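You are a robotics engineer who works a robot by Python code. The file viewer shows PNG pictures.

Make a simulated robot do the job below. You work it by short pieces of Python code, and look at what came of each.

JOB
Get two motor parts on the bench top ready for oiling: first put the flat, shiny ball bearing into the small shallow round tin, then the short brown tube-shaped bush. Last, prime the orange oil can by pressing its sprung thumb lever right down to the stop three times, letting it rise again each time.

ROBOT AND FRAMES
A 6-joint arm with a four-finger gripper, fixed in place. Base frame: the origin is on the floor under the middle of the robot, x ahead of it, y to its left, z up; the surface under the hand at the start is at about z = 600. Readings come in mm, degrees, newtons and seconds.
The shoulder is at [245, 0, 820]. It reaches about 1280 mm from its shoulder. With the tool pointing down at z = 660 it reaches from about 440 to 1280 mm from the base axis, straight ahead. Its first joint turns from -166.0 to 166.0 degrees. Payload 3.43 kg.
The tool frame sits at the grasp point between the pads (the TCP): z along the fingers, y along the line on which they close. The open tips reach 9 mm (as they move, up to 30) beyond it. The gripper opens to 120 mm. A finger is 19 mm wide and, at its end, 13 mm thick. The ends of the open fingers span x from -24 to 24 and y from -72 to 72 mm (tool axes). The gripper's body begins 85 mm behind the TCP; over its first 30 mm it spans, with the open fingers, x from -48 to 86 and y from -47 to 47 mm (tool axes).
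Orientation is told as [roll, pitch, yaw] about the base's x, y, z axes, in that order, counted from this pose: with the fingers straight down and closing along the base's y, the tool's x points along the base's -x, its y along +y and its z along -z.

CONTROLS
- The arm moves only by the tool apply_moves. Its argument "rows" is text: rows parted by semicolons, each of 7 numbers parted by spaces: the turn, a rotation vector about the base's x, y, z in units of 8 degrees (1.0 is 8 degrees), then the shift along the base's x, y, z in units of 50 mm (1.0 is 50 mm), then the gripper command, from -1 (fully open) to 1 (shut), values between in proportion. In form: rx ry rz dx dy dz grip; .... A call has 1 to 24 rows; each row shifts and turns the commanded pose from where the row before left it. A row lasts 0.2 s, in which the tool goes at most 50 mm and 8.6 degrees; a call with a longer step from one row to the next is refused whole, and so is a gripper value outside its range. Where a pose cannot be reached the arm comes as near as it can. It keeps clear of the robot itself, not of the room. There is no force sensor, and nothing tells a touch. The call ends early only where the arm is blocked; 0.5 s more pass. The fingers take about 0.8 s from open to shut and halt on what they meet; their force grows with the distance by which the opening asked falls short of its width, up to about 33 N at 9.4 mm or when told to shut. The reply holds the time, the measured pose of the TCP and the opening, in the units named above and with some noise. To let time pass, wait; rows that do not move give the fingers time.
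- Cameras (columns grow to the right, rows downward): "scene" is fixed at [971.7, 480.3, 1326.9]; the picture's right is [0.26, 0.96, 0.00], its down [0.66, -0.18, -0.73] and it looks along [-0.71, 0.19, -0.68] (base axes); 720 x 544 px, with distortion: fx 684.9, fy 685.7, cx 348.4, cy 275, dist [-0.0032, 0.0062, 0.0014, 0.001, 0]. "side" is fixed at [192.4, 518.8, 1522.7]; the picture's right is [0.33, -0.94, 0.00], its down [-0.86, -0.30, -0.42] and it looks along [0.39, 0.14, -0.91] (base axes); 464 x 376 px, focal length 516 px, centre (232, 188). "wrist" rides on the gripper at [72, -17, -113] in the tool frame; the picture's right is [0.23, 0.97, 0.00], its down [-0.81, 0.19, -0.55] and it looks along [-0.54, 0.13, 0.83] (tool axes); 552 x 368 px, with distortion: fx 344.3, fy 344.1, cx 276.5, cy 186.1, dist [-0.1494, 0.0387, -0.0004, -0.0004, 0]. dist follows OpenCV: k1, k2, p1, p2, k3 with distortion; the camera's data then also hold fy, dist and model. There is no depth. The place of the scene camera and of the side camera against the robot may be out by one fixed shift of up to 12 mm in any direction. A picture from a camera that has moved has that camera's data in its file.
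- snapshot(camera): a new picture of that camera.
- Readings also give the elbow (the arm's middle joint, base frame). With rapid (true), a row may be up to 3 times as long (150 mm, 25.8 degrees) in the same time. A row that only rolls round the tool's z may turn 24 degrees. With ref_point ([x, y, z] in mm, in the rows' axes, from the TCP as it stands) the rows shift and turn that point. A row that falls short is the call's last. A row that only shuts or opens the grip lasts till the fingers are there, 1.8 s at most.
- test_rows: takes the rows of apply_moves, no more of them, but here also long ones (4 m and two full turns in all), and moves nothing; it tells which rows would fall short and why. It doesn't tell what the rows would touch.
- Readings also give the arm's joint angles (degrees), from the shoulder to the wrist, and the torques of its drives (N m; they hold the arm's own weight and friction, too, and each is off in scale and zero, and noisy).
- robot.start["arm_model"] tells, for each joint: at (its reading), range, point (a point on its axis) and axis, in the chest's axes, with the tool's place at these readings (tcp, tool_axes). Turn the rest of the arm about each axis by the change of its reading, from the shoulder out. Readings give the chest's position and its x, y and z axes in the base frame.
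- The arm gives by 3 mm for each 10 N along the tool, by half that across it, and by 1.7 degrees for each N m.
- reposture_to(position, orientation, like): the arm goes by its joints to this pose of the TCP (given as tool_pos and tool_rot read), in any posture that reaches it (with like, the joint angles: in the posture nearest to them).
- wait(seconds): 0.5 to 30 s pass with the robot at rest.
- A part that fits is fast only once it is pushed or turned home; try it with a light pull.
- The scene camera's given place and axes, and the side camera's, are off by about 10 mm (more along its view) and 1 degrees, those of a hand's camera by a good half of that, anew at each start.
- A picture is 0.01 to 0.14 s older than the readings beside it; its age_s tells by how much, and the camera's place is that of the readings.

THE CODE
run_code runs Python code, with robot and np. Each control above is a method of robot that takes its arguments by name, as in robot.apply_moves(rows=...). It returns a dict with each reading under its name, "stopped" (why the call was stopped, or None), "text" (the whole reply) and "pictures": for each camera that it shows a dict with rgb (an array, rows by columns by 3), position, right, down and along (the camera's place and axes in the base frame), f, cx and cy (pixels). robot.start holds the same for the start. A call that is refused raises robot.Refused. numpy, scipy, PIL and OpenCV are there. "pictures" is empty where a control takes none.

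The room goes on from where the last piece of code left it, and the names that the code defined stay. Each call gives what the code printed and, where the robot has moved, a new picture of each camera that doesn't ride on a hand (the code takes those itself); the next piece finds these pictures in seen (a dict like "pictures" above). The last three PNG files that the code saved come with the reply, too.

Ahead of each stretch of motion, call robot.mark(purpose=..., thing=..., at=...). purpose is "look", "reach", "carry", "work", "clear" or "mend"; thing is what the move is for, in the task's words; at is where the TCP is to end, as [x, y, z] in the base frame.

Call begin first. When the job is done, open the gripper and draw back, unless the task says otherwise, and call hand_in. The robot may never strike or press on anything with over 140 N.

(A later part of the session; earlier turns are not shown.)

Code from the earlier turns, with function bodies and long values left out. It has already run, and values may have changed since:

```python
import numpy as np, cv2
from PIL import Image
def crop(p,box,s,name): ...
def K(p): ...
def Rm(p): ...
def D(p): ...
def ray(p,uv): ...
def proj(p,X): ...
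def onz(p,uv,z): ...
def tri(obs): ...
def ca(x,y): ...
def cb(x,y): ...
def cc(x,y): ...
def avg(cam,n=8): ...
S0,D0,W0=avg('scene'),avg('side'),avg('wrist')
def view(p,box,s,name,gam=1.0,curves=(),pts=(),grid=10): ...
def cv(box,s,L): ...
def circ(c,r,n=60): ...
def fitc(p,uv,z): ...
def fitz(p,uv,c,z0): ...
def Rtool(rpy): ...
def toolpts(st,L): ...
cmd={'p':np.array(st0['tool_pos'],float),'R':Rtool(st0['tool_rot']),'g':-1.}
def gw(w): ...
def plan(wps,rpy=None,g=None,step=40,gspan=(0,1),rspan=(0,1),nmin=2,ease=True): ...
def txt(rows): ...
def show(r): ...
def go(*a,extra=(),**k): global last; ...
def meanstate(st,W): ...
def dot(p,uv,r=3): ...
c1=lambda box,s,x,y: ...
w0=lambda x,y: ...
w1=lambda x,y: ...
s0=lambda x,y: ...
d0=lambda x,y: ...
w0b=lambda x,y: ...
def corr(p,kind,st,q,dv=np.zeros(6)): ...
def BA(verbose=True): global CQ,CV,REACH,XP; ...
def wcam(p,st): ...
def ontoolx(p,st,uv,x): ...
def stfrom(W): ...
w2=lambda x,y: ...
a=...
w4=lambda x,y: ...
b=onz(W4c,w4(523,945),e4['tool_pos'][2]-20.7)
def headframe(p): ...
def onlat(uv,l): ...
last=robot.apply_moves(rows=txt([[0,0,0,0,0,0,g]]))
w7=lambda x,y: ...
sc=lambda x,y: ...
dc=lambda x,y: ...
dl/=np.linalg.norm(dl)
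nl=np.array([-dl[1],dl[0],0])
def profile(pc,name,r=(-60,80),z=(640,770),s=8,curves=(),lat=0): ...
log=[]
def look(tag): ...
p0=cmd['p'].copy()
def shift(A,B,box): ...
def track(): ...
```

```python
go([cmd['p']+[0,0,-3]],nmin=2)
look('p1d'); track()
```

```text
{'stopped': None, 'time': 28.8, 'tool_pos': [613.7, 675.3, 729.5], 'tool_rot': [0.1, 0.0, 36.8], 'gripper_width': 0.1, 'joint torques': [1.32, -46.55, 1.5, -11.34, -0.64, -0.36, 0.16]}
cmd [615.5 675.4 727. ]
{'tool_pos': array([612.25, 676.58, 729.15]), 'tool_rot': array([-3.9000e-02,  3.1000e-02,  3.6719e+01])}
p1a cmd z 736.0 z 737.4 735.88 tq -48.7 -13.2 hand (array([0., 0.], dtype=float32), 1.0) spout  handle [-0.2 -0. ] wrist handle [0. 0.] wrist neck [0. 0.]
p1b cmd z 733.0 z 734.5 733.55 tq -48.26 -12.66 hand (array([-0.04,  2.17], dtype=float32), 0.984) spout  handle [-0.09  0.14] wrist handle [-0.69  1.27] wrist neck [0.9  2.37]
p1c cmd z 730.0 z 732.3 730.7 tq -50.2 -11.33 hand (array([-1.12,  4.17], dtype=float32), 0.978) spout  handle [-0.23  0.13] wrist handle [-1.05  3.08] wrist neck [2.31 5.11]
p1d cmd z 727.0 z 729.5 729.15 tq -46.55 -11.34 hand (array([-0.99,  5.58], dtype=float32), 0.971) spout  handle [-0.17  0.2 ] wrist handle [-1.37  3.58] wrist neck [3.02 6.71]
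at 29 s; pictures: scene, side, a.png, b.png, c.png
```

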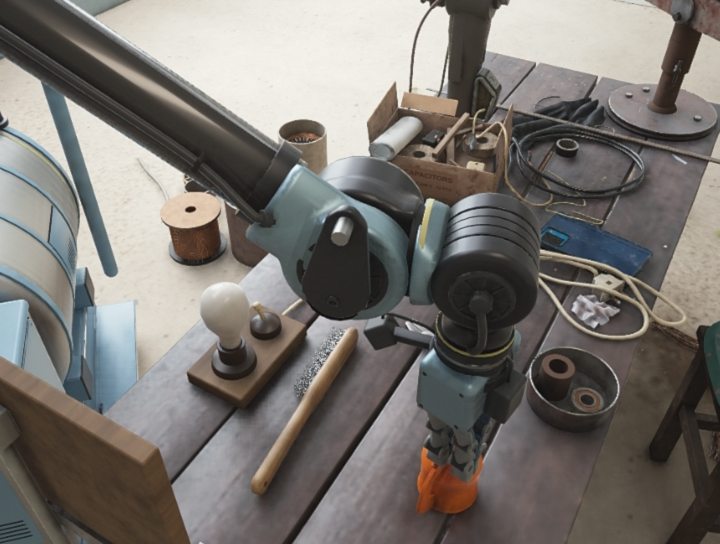

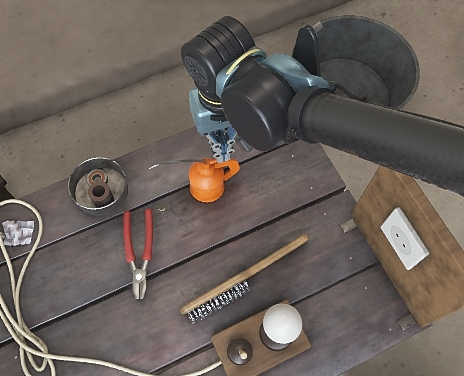

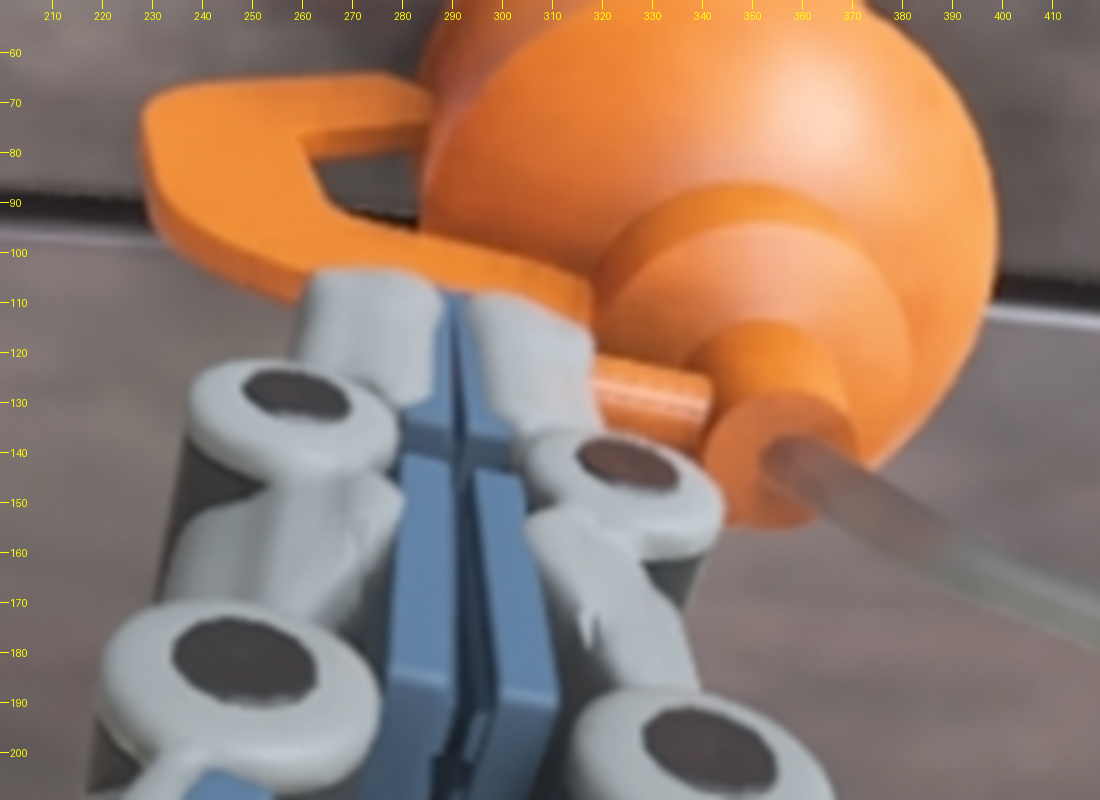

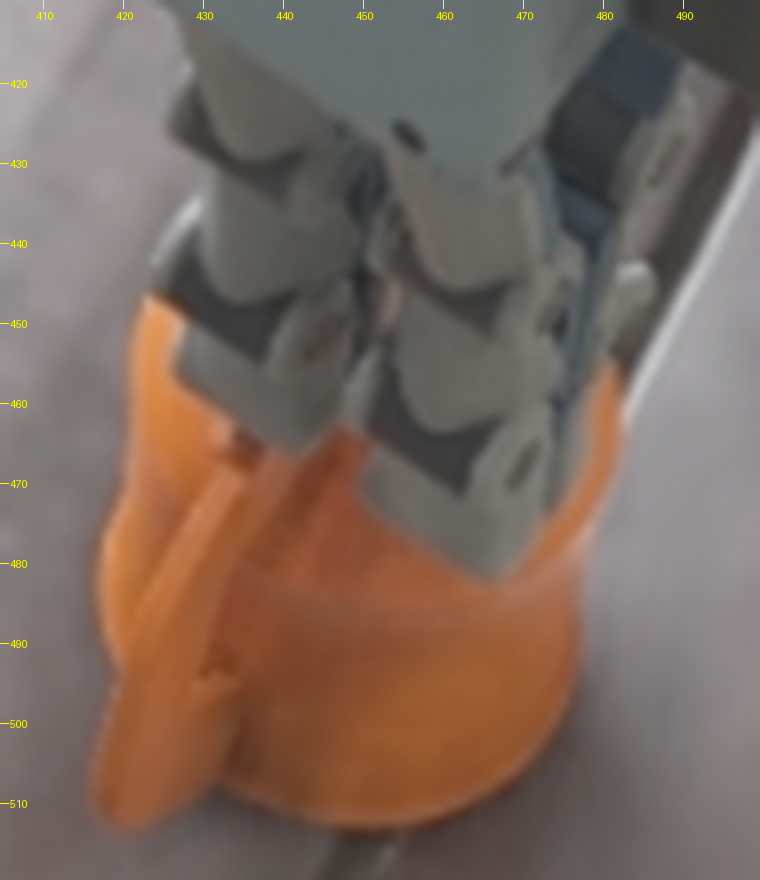

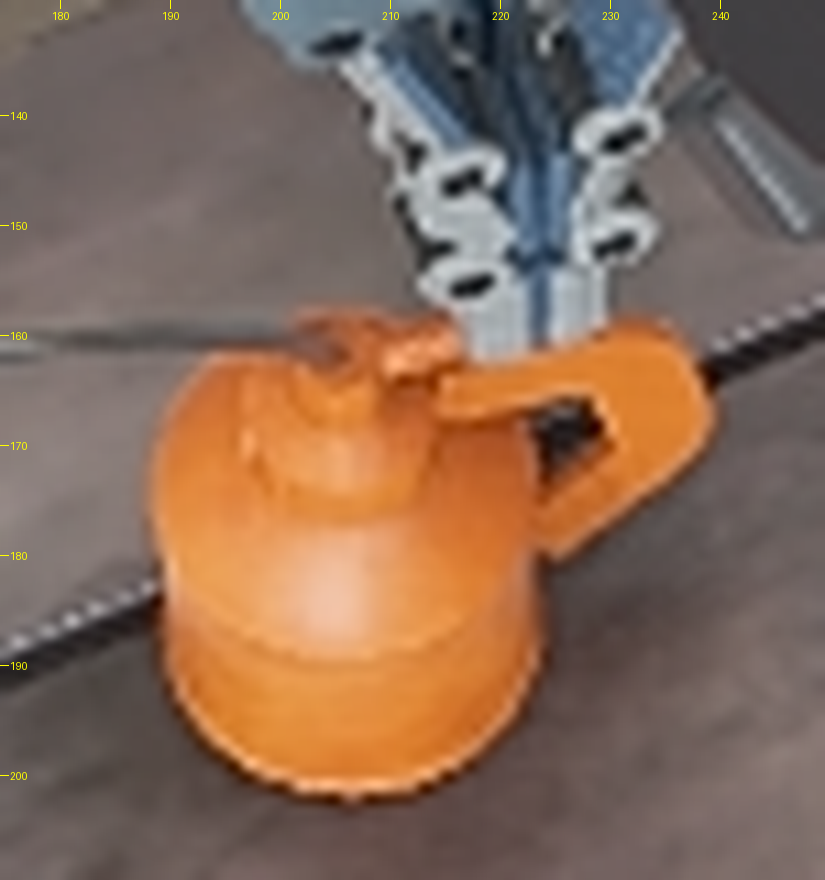

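```python
go([cmd['p']+[0,0,-2.5]],nmin=2)
look('p1e'); track()
```

```text
{'stopped': None, 'time': 29.3, 'tool_pos': [612.5, 676.5, 729.8], 'tool_rot': [0.2, 0.2, 36.8], 'gripper_width': 0.1, 'joint torques': [1.54, -45.18, 1.39, -9.54, -0.65, -0.12, 0.06]}
cmd [615.5 675.4 724.5]
{'tool_pos': array([611.66, 676.73, 728.75]), 'tool_rot': array([7.0000e-03, 1.2400e-01, 3.6705e+01])}
p1a cmd z 736.0 z 737.4 735.88 tq -48.7 -13.2 hand (array([0., 0.], dtype=float32), 1.0) spout  handle [-0.2 -0. ] wrist handle [0. 0.] wrist neck [0. 0.]
p1b cmd z 733.0 z 734.5 733.55 tq -48.26 -12.66 hand (array([-0.04,  2.17], dtype=float32), 0.984) spout  handle [-0.09  0.14] wrist handle [-0.69  1.27] wrist neck [0.9  2.37]
p1c cmd z 730.0 z 732.3 730.7 tq -50.2 -11.33 hand (array([-1.12,  4.17], dtype=float32), 0.978) spout  handle [-0.23  0.13] wrist handle [-1.05  3.08] wrist neck [2.31 5.11]
p1d cmd z 727.0 z 729.5 729.15 tq -46.55 -11.34 hand (array([-0.99,  5.58], dtype=float32), 0.971) spout  handle [-0.17  0.2 ] wrist handle [-1.37  3.58] wrist neck [3.02 6.71]
p1e cmd z 724.5 z 729.8 728.75 tq -45.18 -9.54 hand (array([-0.92,  5.66], dtype=float32), 0.965) spout  handle [-0.17  0.09] wrist handle [-2.02  4.19] wrist neck [2.95 6.71]
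at 29 s; pictures: scene, side, a.png, b.png, c.png
```

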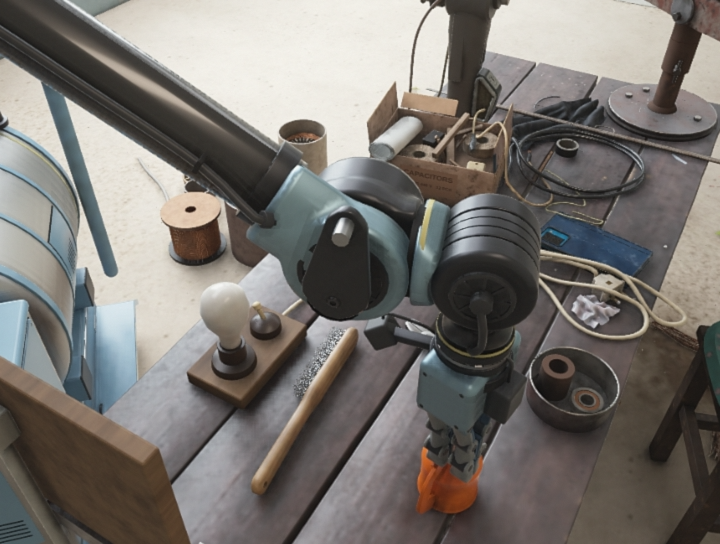

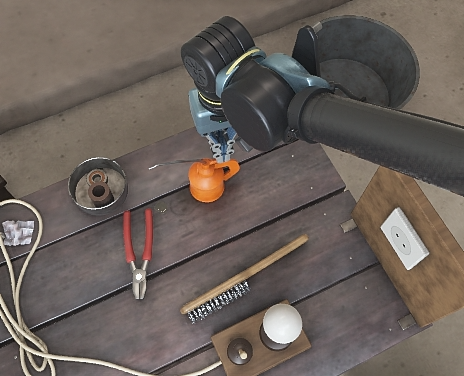

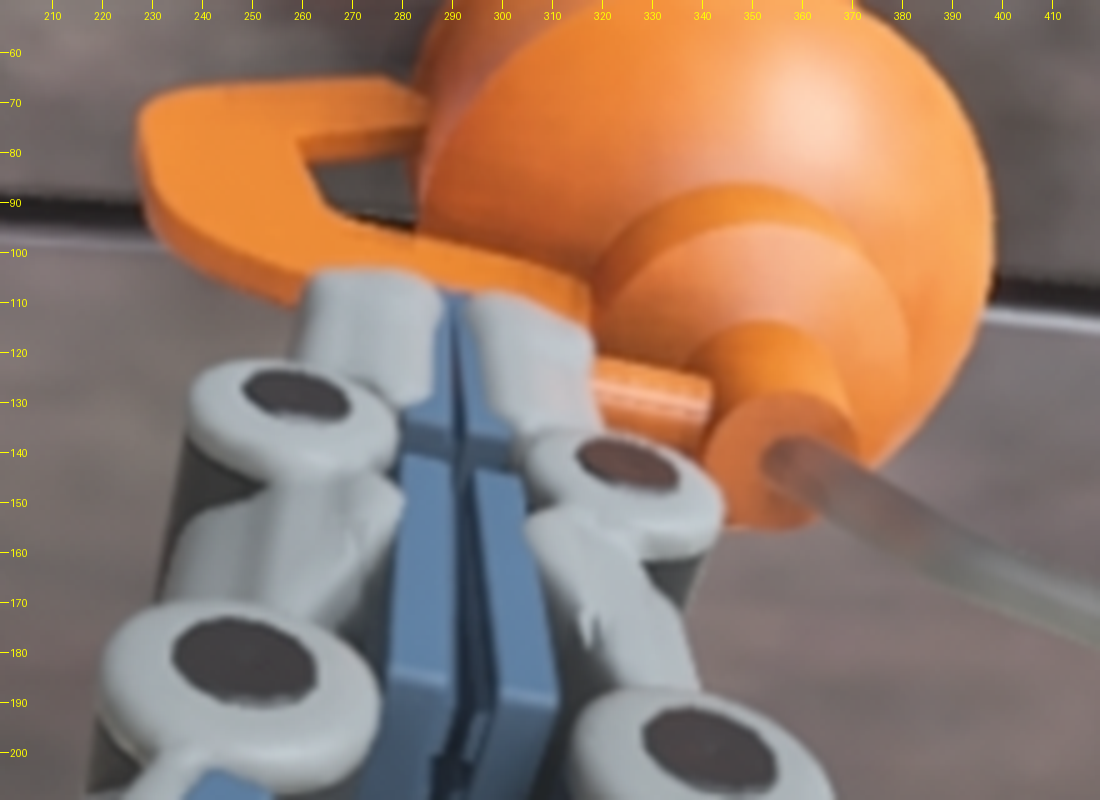

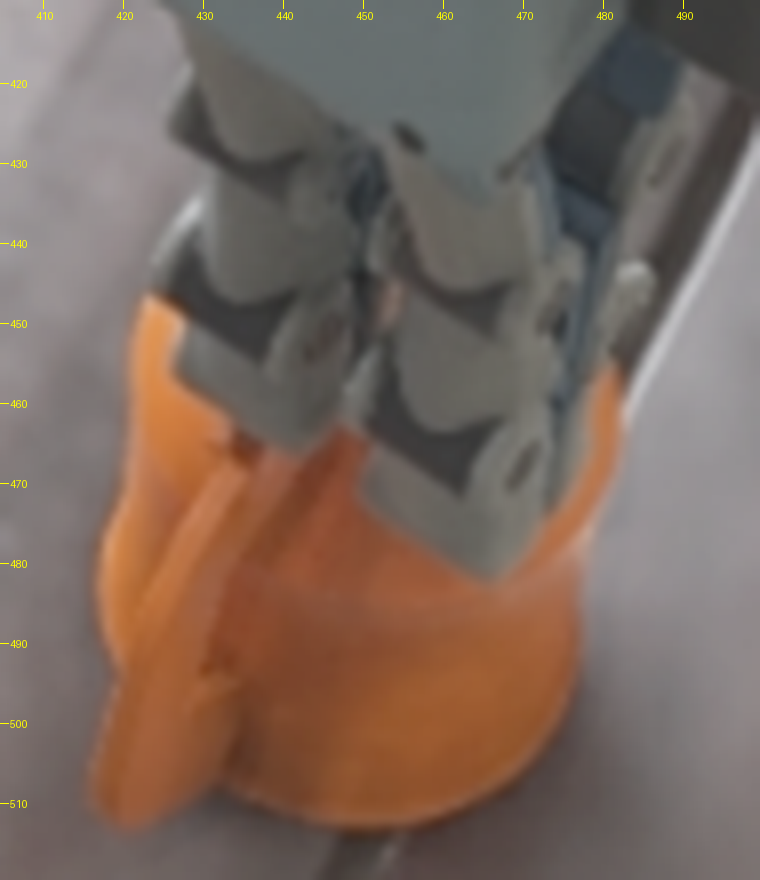

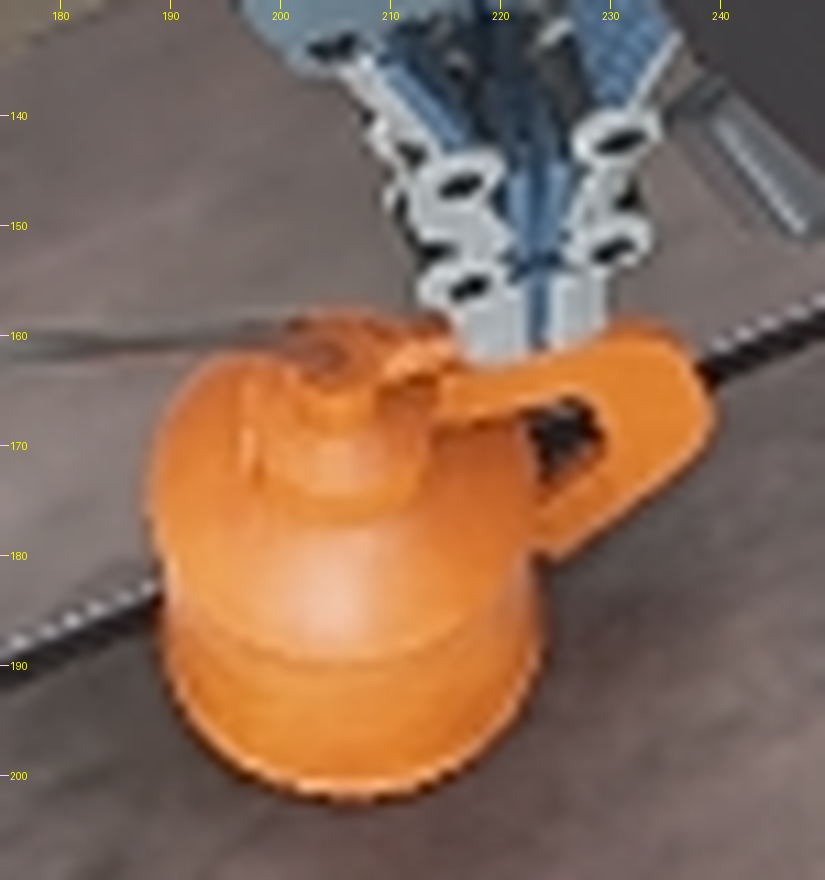

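```python
go([cmd['p']+[0,0,22.5]],step=9)
look('up1'); track()
```

```text
{'stopped': None, 'time': 30.3, 'tool_pos': [613.8, 676.5, 746.9], 'tool_rot': [0.0, -0.2, 36.7], 'gripper_width': 0.1, 'joint torques': [0.13, -51.7, 0.62, -13.14, -0.38, 0.11, 0.27]}
cmd [615.5 675.4 747. ]
{'tool_pos': array([612.53, 675.79, 746.71]), 'tool_rot': array([-0.132, -0.273, 36.722])}
p1a cmd z 736.0 z 737.4 735.88 tq -48.7 -13.2 hand (array([0., 0.], dtype=float32), 1.0) spout  handle [-0.2 -0. ] wrist handle [0. 0.] wrist neck [0. 0.]
p1b cmd z 733.0 z 734.5 733.55 tq -48.26 -12.66 hand (array([-0.04,  2.17], dtype=float32), 0.984) spout  handle [-0.09  0.14] wrist handle [-0.69  1.27] wrist neck [0.9  2.37]
p1c cmd z 730.0 z 732.3 730.7 tq -50.2 -11.33 hand (array([-1.12,  4.17], dtype=float32), 0.978) spout  handle [-0.23  0.13] wrist handle [-1.05  3.08] wrist neck [2.31 5.11]
p1d cmd z 727.0 z 729.5 729.15 tq -46.55 -11.34 hand (array([-0.99,  5.58], dtype=float32), 0.971) spout  handle [-0.17  0.2 ] wrist handle [-1.37  3.58] wrist neck [3.02 6.71]
p1e cmd z 724.5 z 729.8 728.75 tq -45.18 -9.54 hand (array([-0.92,  5.66], dtype=float32), 0.965) spout  handle [-0.17  0.09] wrist handle [-2.02  4.19] wrist neck [2.95 6.71]
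up1 cmd z 747.0 z 746.9 746.71 tq -51.7 -13.14 hand (array([ 1.32, -5.09], dtype=float32), 0.967) spout  handle [-0.21 -0.02] wrist handle [ 4.1  -5.26] wrist neck [-0.39 -9.67]
at 30 s; pictures: scene, side, a.png, b.png, c.png
```

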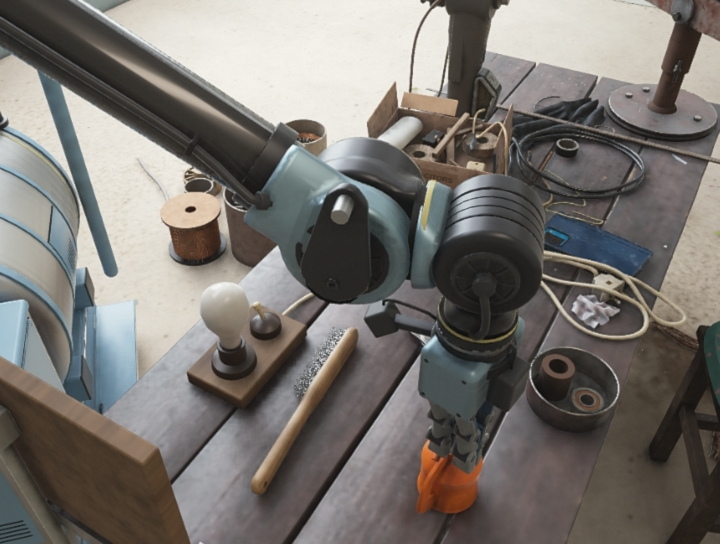

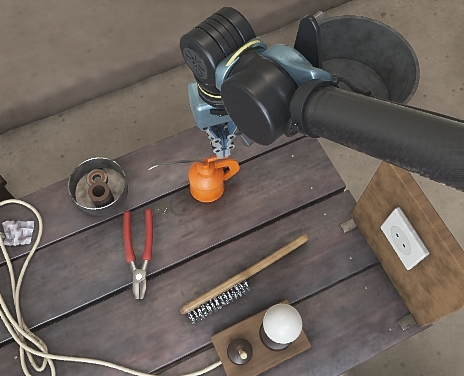

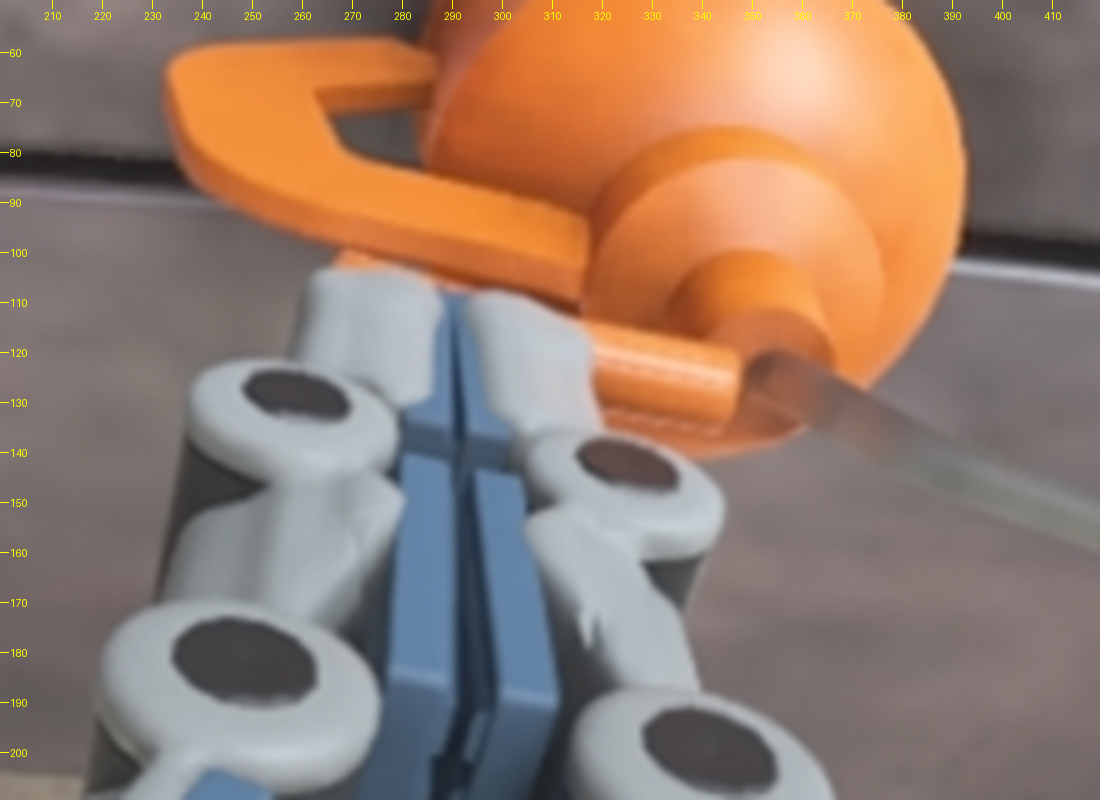

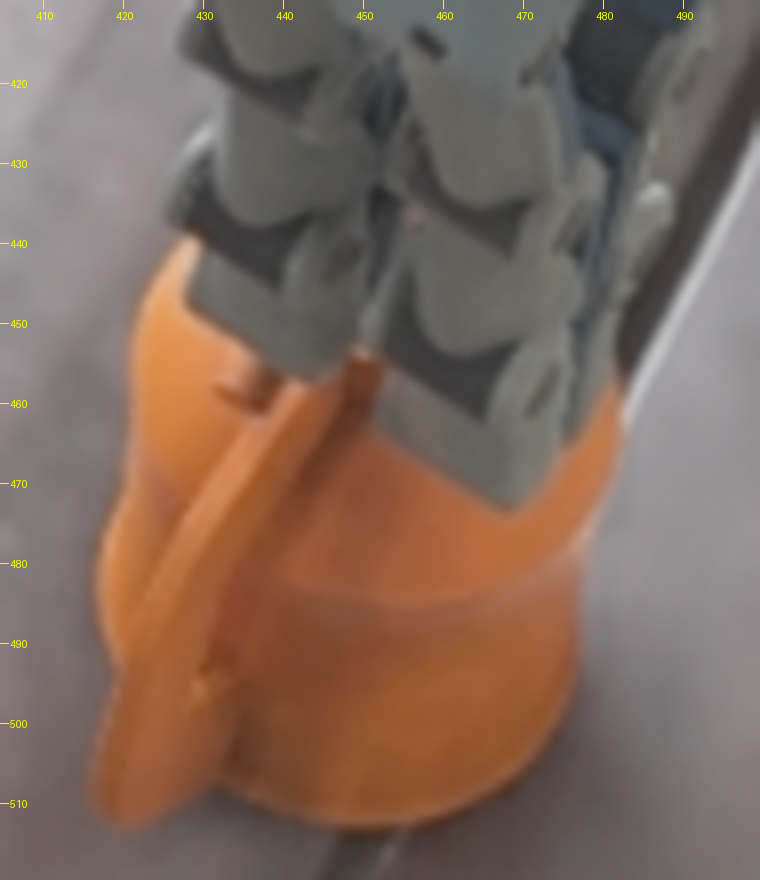

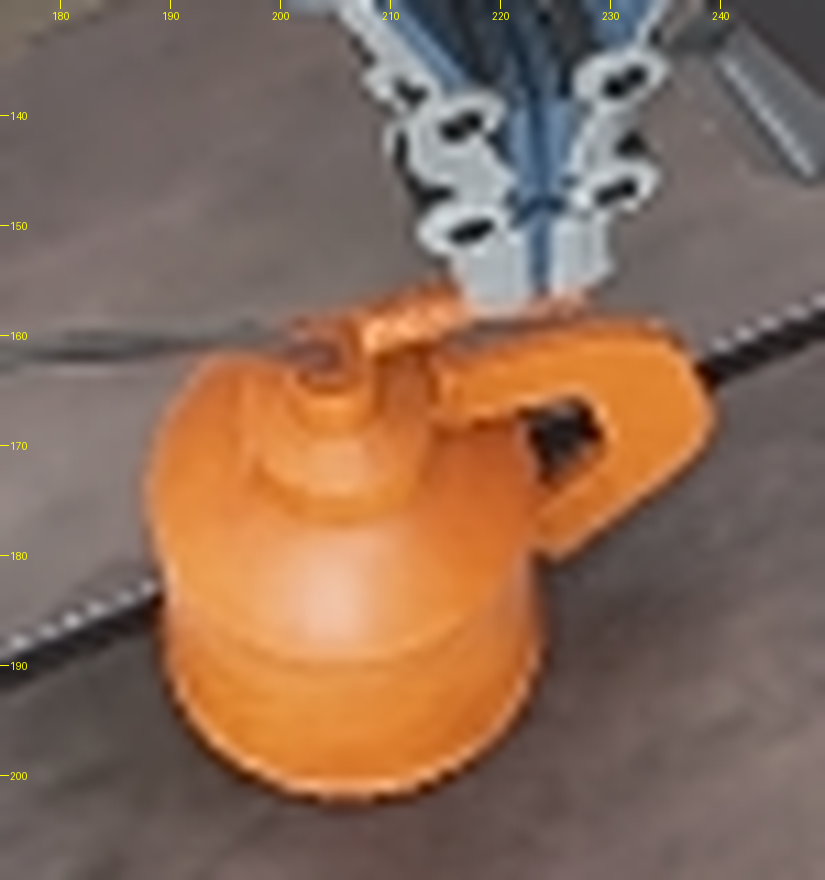

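```python
go([cmd['p']+[0,0,-22.5]],step=8)
look('p2'); track()
```

```text
{'stopped': None, 'time': 31.2, 'tool_pos': [613.2, 676.0, 729.0], 'tool_rot': [0.0, 0.0, 36.9], 'gripper_width': 0.1, 'joint torques': [-0.92, -45.57, 1.2, -9.63, -0.06, -0.01, 0.16]}
cmd [615.5 675.4 724.5]
{'tool_pos': array([613.32, 676.31, 729.39]), 'tool_rot': array([-3.6000e-02, -2.8000e-02,  3.6801e+01])}
p1a cmd z 736.0 z 737.4 735.88 tq -48.7 -13.2 hand (array([0., 0.], dtype=float32), 1.0) spout  handle [-0.2 -0. ] wrist handle [0. 0.] wrist neck [0. 0.]
p1b cmd z 733.0 z 734.5 733.55 tq -48.26 -12.66 hand (array([-0.04,  2.17], dtype=float32), 0.984) spout  handle [-0.09  0.14] wrist handle [-0.69  1.27] wrist neck [0.9  2.37]
p1c cmd z 730.0 z 732.3 730.7 tq -50.2 -11.33 hand (array([-1.12,  4.17], dtype=float32), 0.978) spout  handle [-0.23  0.13] wrist handle [-1.05  3.08] wrist neck [2.31 5.11]
p1d cmd z 727.0 z 729.5 729.15 tq -46.55 -11.34 hand (array([-0.99,  5.58], dtype=float32), 0.971) spout  handle [-0.17  0.2 ] wrist handle [-1.37  3.58] wrist neck [3.02 6.71]
p1e cmd z 724.5 z 729.8 728.75 tq -45.18 -9.54 hand (array([-0.92,  5.66], dtype=float32), 0.965) spout  handle [-0.17  0.09] wrist handle [-2.02  4.19] wrist neck [2.95 6.71]
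up1 cmd z 747.0 z 746.9 746.71 tq -51.7 -13.14 hand (array([ 1.32, -5.09], dtype=float32), 0.967) spout  handle [-0.21 -0.02] wrist handle [ 4.1  -5.26] wrist neck [-0.39 -9.67]
p2 cmd z 724.5 z 729.0 729.39 tq -45.57 -9.63 hand (array([-0.3 ,  6.71], dtype=float32), 0.962) spout  handle [-0.24  0.09] wrist handle [-0.01  2.62] wrist neck [5.76 4.66]
at 31 s; pictures: scene, side, a.png, b.png, c.png
```

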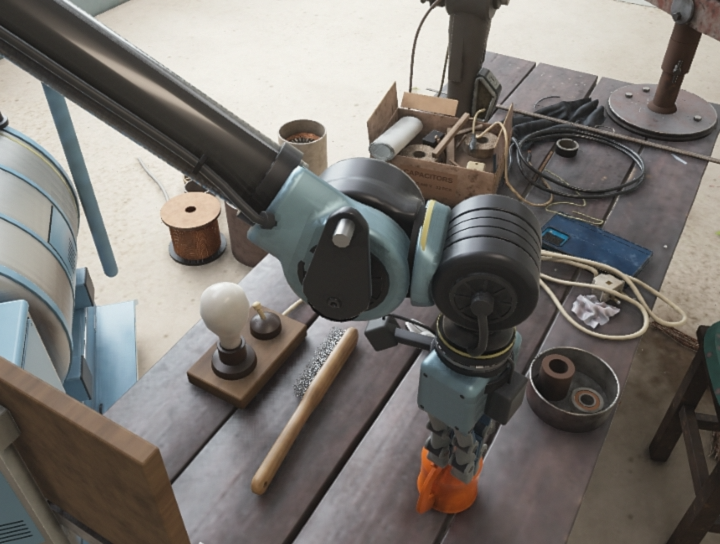

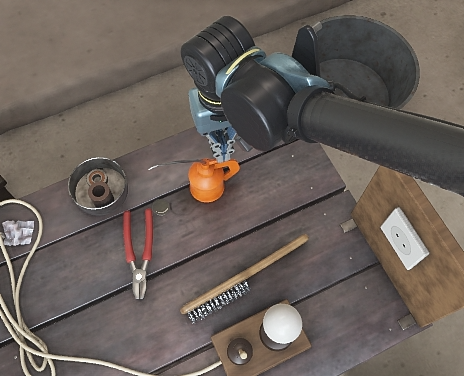

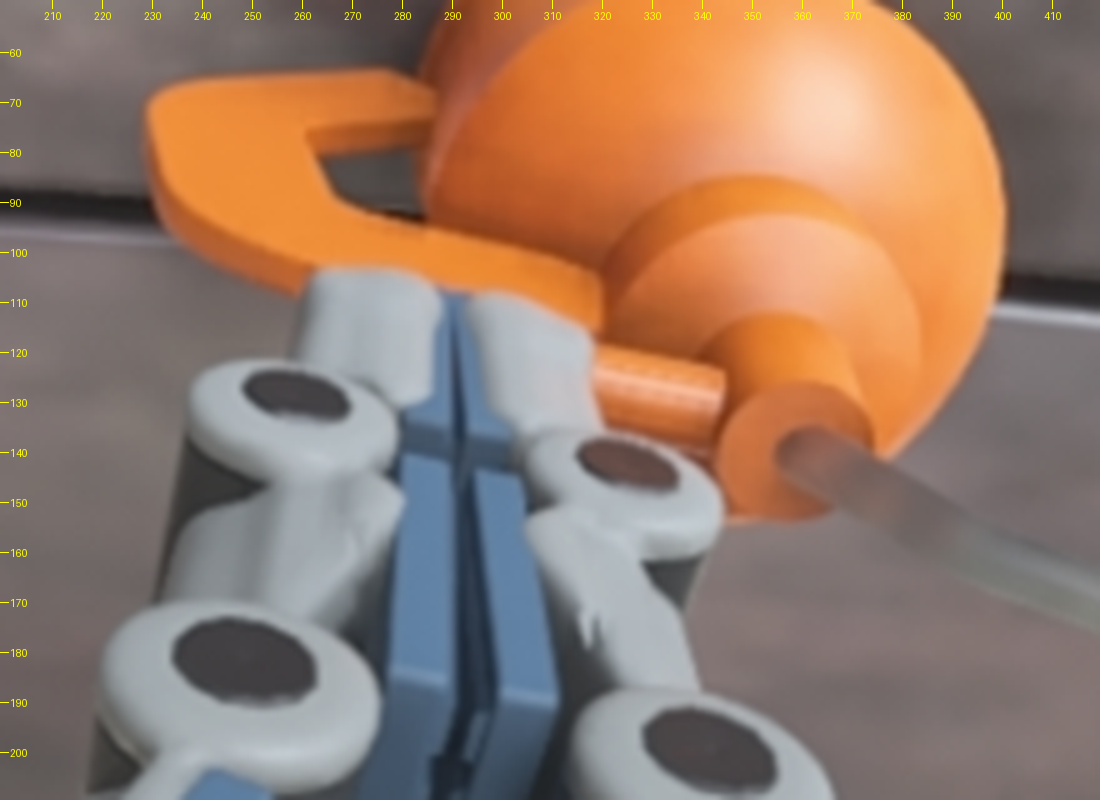

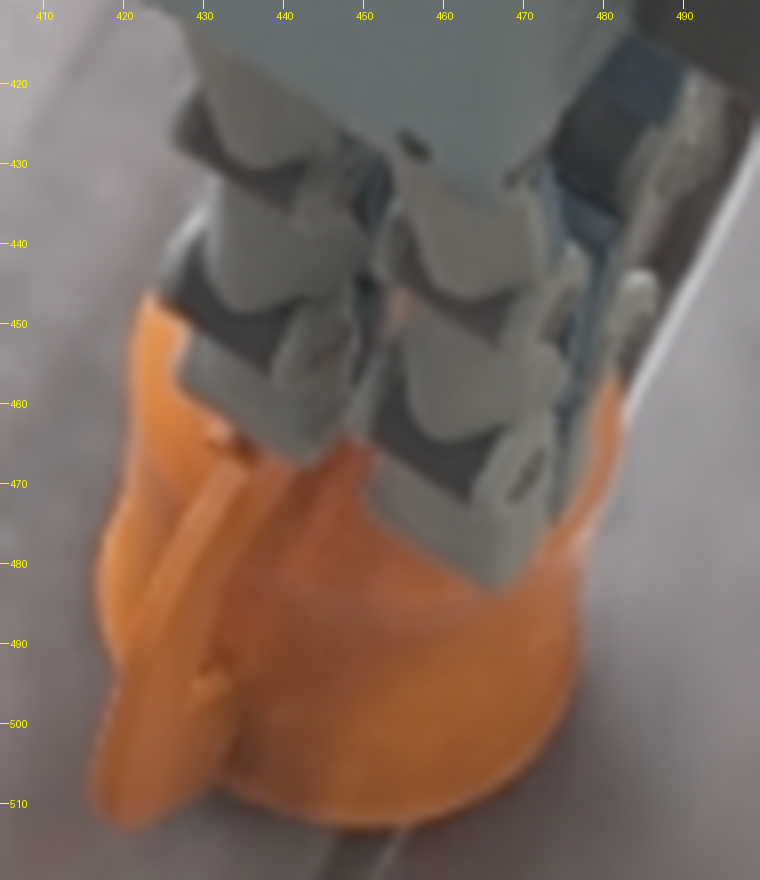

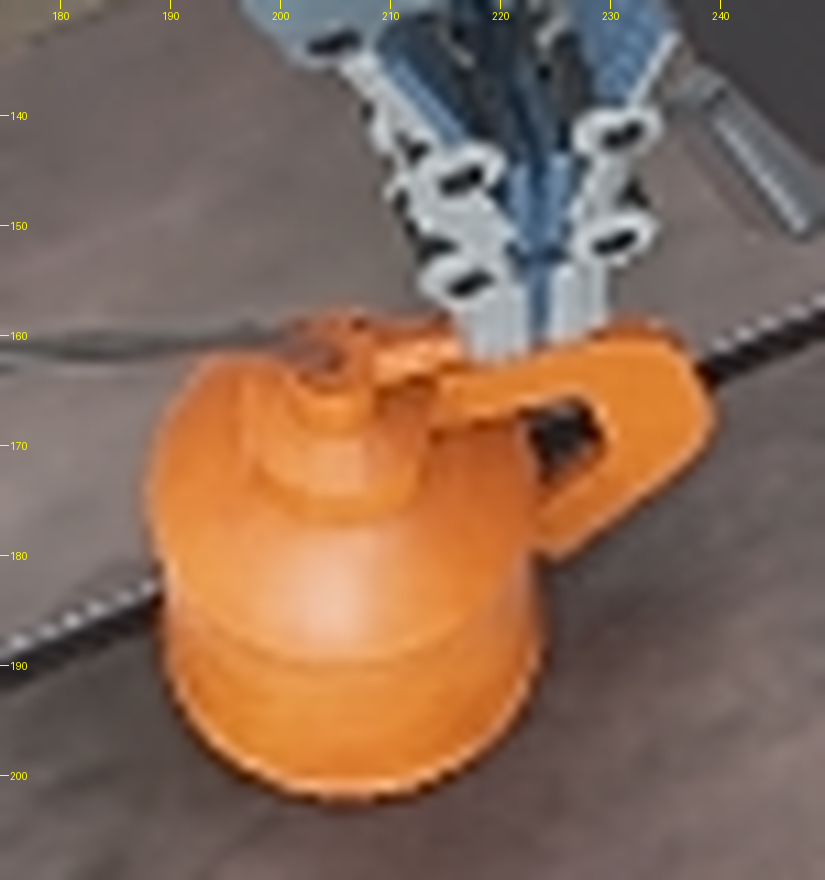

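```python
go([cmd['p']+[0,0,22.5]],step=9)
Su=avg('scene',6); view(Su,(405,410,500,520),6,'u.png',0.7)
sh=shift(S0,Su,(427,455,440,466)); print('lever tip against the start',sh)
assert abs(sh[0][1])<1.2
go([cmd['p']+[0,0,-22.5]],step=8)
look('p3'); track()
a,b=Image.open('u.png'),Image.open('b.png').resize(Image.open('u.png').size); im=Image.new('RGB',(a.width*2,a.height)); im.paste(a,(0,0)); im.paste(b,(a.width,0)); im.save('b.png')
```

```text
{'stopped': None, 'time': 32.4, 'tool_pos': [613.4, 674.8, 744.1], 'tool_rot': [0.0, -0.2, 36.6], 'gripper_width': 0.1, 'joint torques': [-1.14, -50.02, 1.6, -14.09, -0.37, -0.01, 0.25]}
cmd [615.5 675.4 747. ]
lever tip against the start (array([-4.77,  5.75], dtype=float32), 0.664)
Traceback (most recent call last):
  File "code40", line 5, in <module>
    assert abs(sh[0][1])<1.2
           ^^^^^^^^^^^^^^^^^
AssertionError
at 32 s; pictures: scene, side, u.png
```

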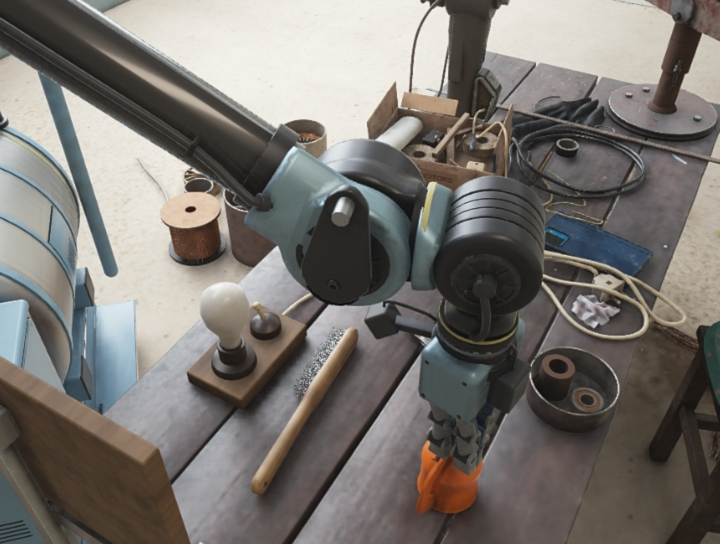

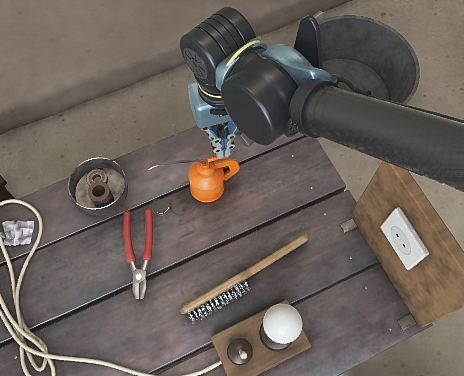

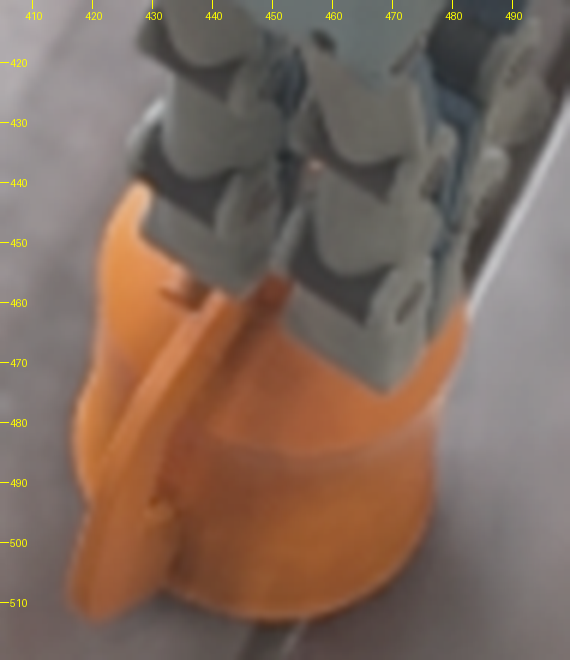

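```python
go([cmd['p']+[0,0,-22.5]],step=8)
look('p3'); track()
```

```text
{'stopped': None, 'time': 33.3, 'tool_pos': [614.8, 675.7, 728.8], 'tool_rot': [0.1, 0.0, 36.8], 'gripper_width': 0.1, 'joint torques': [-0.9, -43.92, 1.2, -8.95, -0.04, 0.08, 0.16]}
cmd [615.5 675.4 724.5]
{'tool_pos': array([613.23, 675.02, 728.31]), 'tool_rot': array([-0.117,  0.041, 36.694])}
p1a cmd z 736.0 z 737.4 735.88 tq -48.7 -13.2 hand (array([0., 0.], dtype=float32), 1.0) spout  handle [-0.2 -0. ] wrist handle [0. 0.] wrist neck [0. 0.]
p1b cmd z 733.0 z 734.5 733.55 tq -48.26 -12.66 hand (array([-0.04,  2.17], dtype=float32), 0.984) spout  handle [-0.09  0.14] wrist handle [-0.69  1.27] wrist neck [0.9  2.37]
p1c cmd z 730.0 z 732.3 730.7 tq -50.2 -11.33 hand (array([-1.12,  4.17], dtype=float32), 0.978) spout  handle [-0.23  0.13] wrist handle [-1.05  3.08] wrist neck [2.31 5.11]
p1d cmd z 727.0 z 729.5 729.15 tq -46.55 -11.34 hand (array([-0.99,  5.58], dtype=float32), 0.971) spout  handle [-0.17  0.2 ] wrist handle [-1.37  3.58] wrist neck [3.02 6.71]
p1e cmd z 724.5 z 729.8 728.75 tq -45.18 -9.54 hand (array([-0.92,  5.66], dtype=float32), 0.965) spout  handle [-0.17  0.09] wrist handle [-2.02  4.19] wrist neck [2.95 6.71]
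up1 cmd z 747.0 z 746.9 746.71 tq -51.7 -13.14 hand (array([ 1.32, -5.09], dtype=float32), 0.967) spout  handle [-0.21 -0.02] wrist handle [ 4.1  -5.26] wrist neck [-0.39 -9.67]
p2 cmd z 724.5 z 729.0 729.39 tq -45.57 -9.63 hand (array([-0.3 ,  6.71], dtype=float32), 0.962) spout  handle [-0.24  0.09] wrist handle [-0.01  2.62] wrist neck [5.76 4.66]
p3 cmd z 724.5 z 728.8 728.31 tq -43.92 -8.95 hand (array([-0.74,  7.32], dtype=float32), 0.968) spout  handle [-0.25  0.12] wrist handle [1.24 2.89] wrist neck [6.97 5.06]
at 33 s; pictures: scene, side, a.png, b.png, c.png
```

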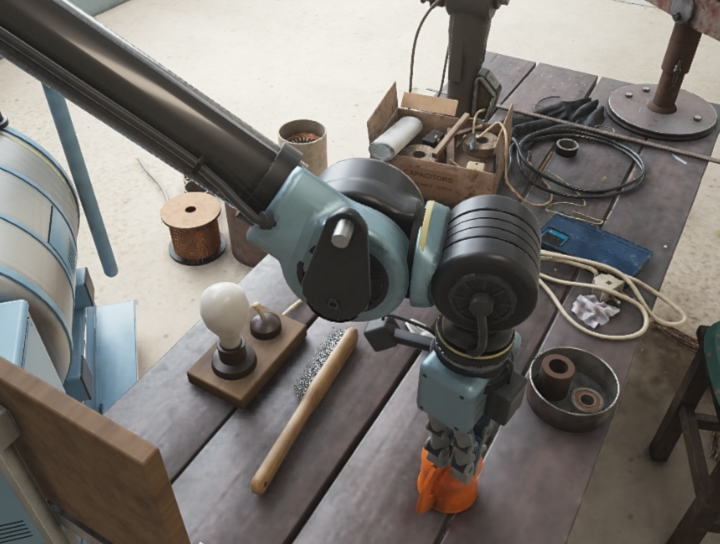

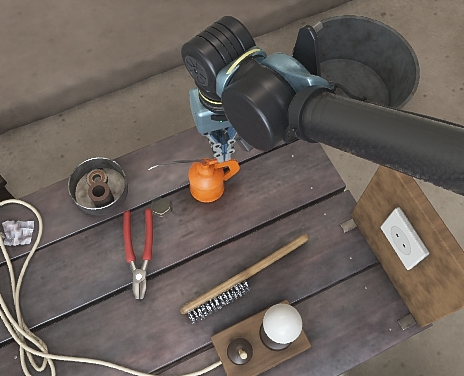

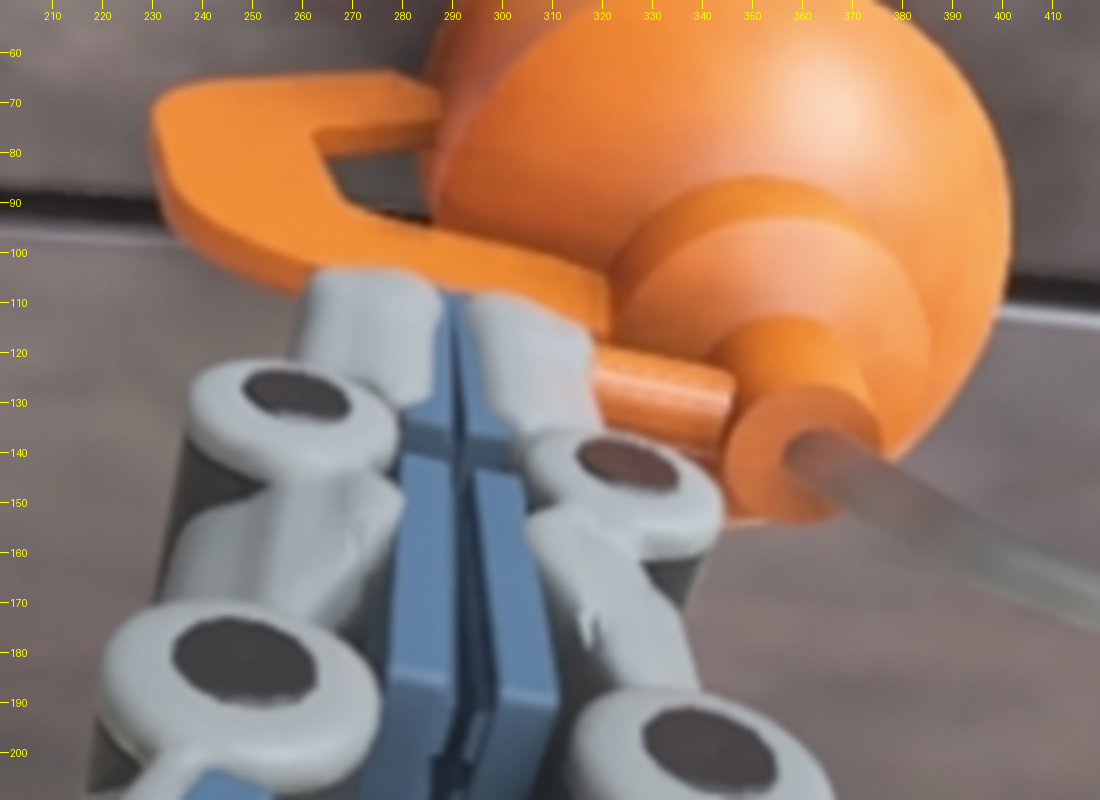

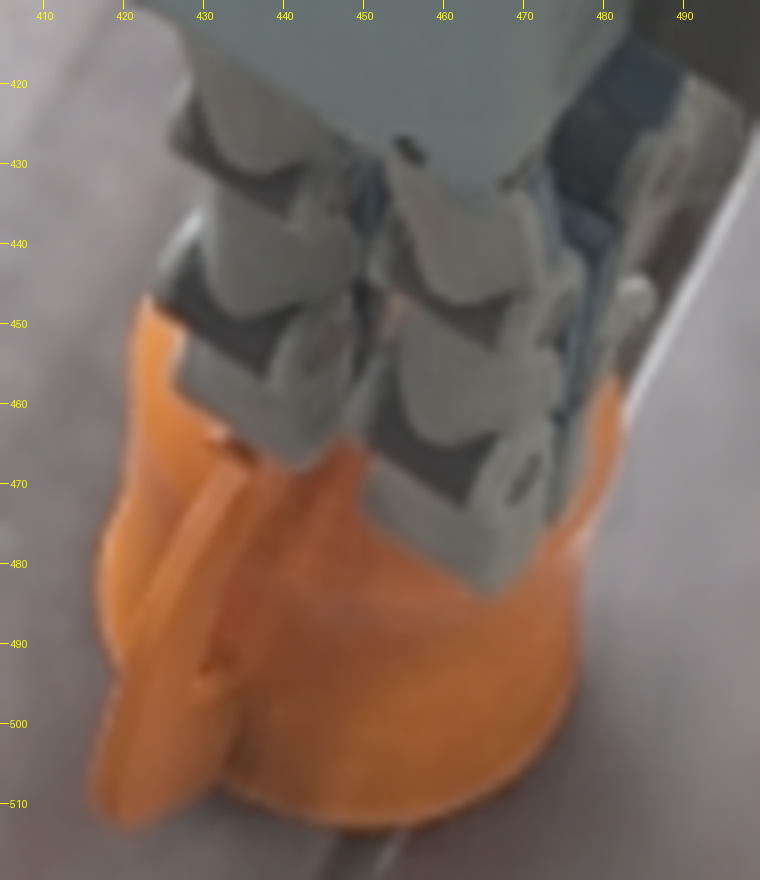

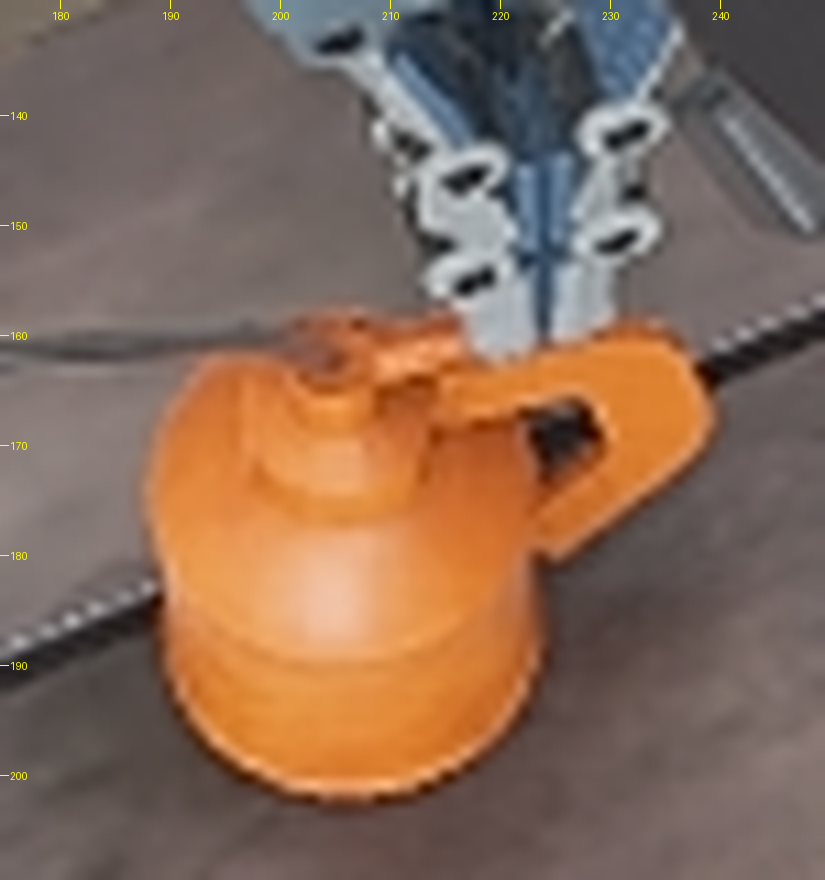

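```python
robot.mark(purpose='clear',thing='oil can',at=[575,630,890])
p0=cmd['p'].copy()
go([p0+[0,0,30],p0+[-1,-2,70],(577,631,890)],g=-1.0,step=28,gspan=(.4,1))
Sf,Df,Wf=avg('scene'),avg('side'),avg('wrist')
print('can',shift(S0,Sf,(410,470,490,520)),'lever',shift(S0,Sf,(425,425,470,468)),'tin',shift(S0,Sf,(520,405,570,438)))
view(Sf,(390,320,640,530),5,'a.png',0.75)
view(Df,(55,140,255,240),6,'b.png',0.75)
view(Wf,(0,0,552,368),2,'c.png',0.8,grid=50)
```

```text
{'stopped': None, 'time': 35.4, 'tool_pos': [574.9, 631.0, 891.1], 'tool_rot': [0.1, 0.1, 36.8], 'gripper_width': 120.0, 'joint torques': [-0.38, -42.78, 1.32, -14.55, -0.23, 0.15, 0.16]}
cmd [577. 631. 890.]
can (array([-0.1 , -0.01], dtype=float32), 0.992) lever (array([-0.17,  0.11], dtype=float32), 0.995) tin (array([1.27, 0.86], dtype=float32), 0.943)
at 35 s; pictures: scene, side, a.png, b.png, c.png
```

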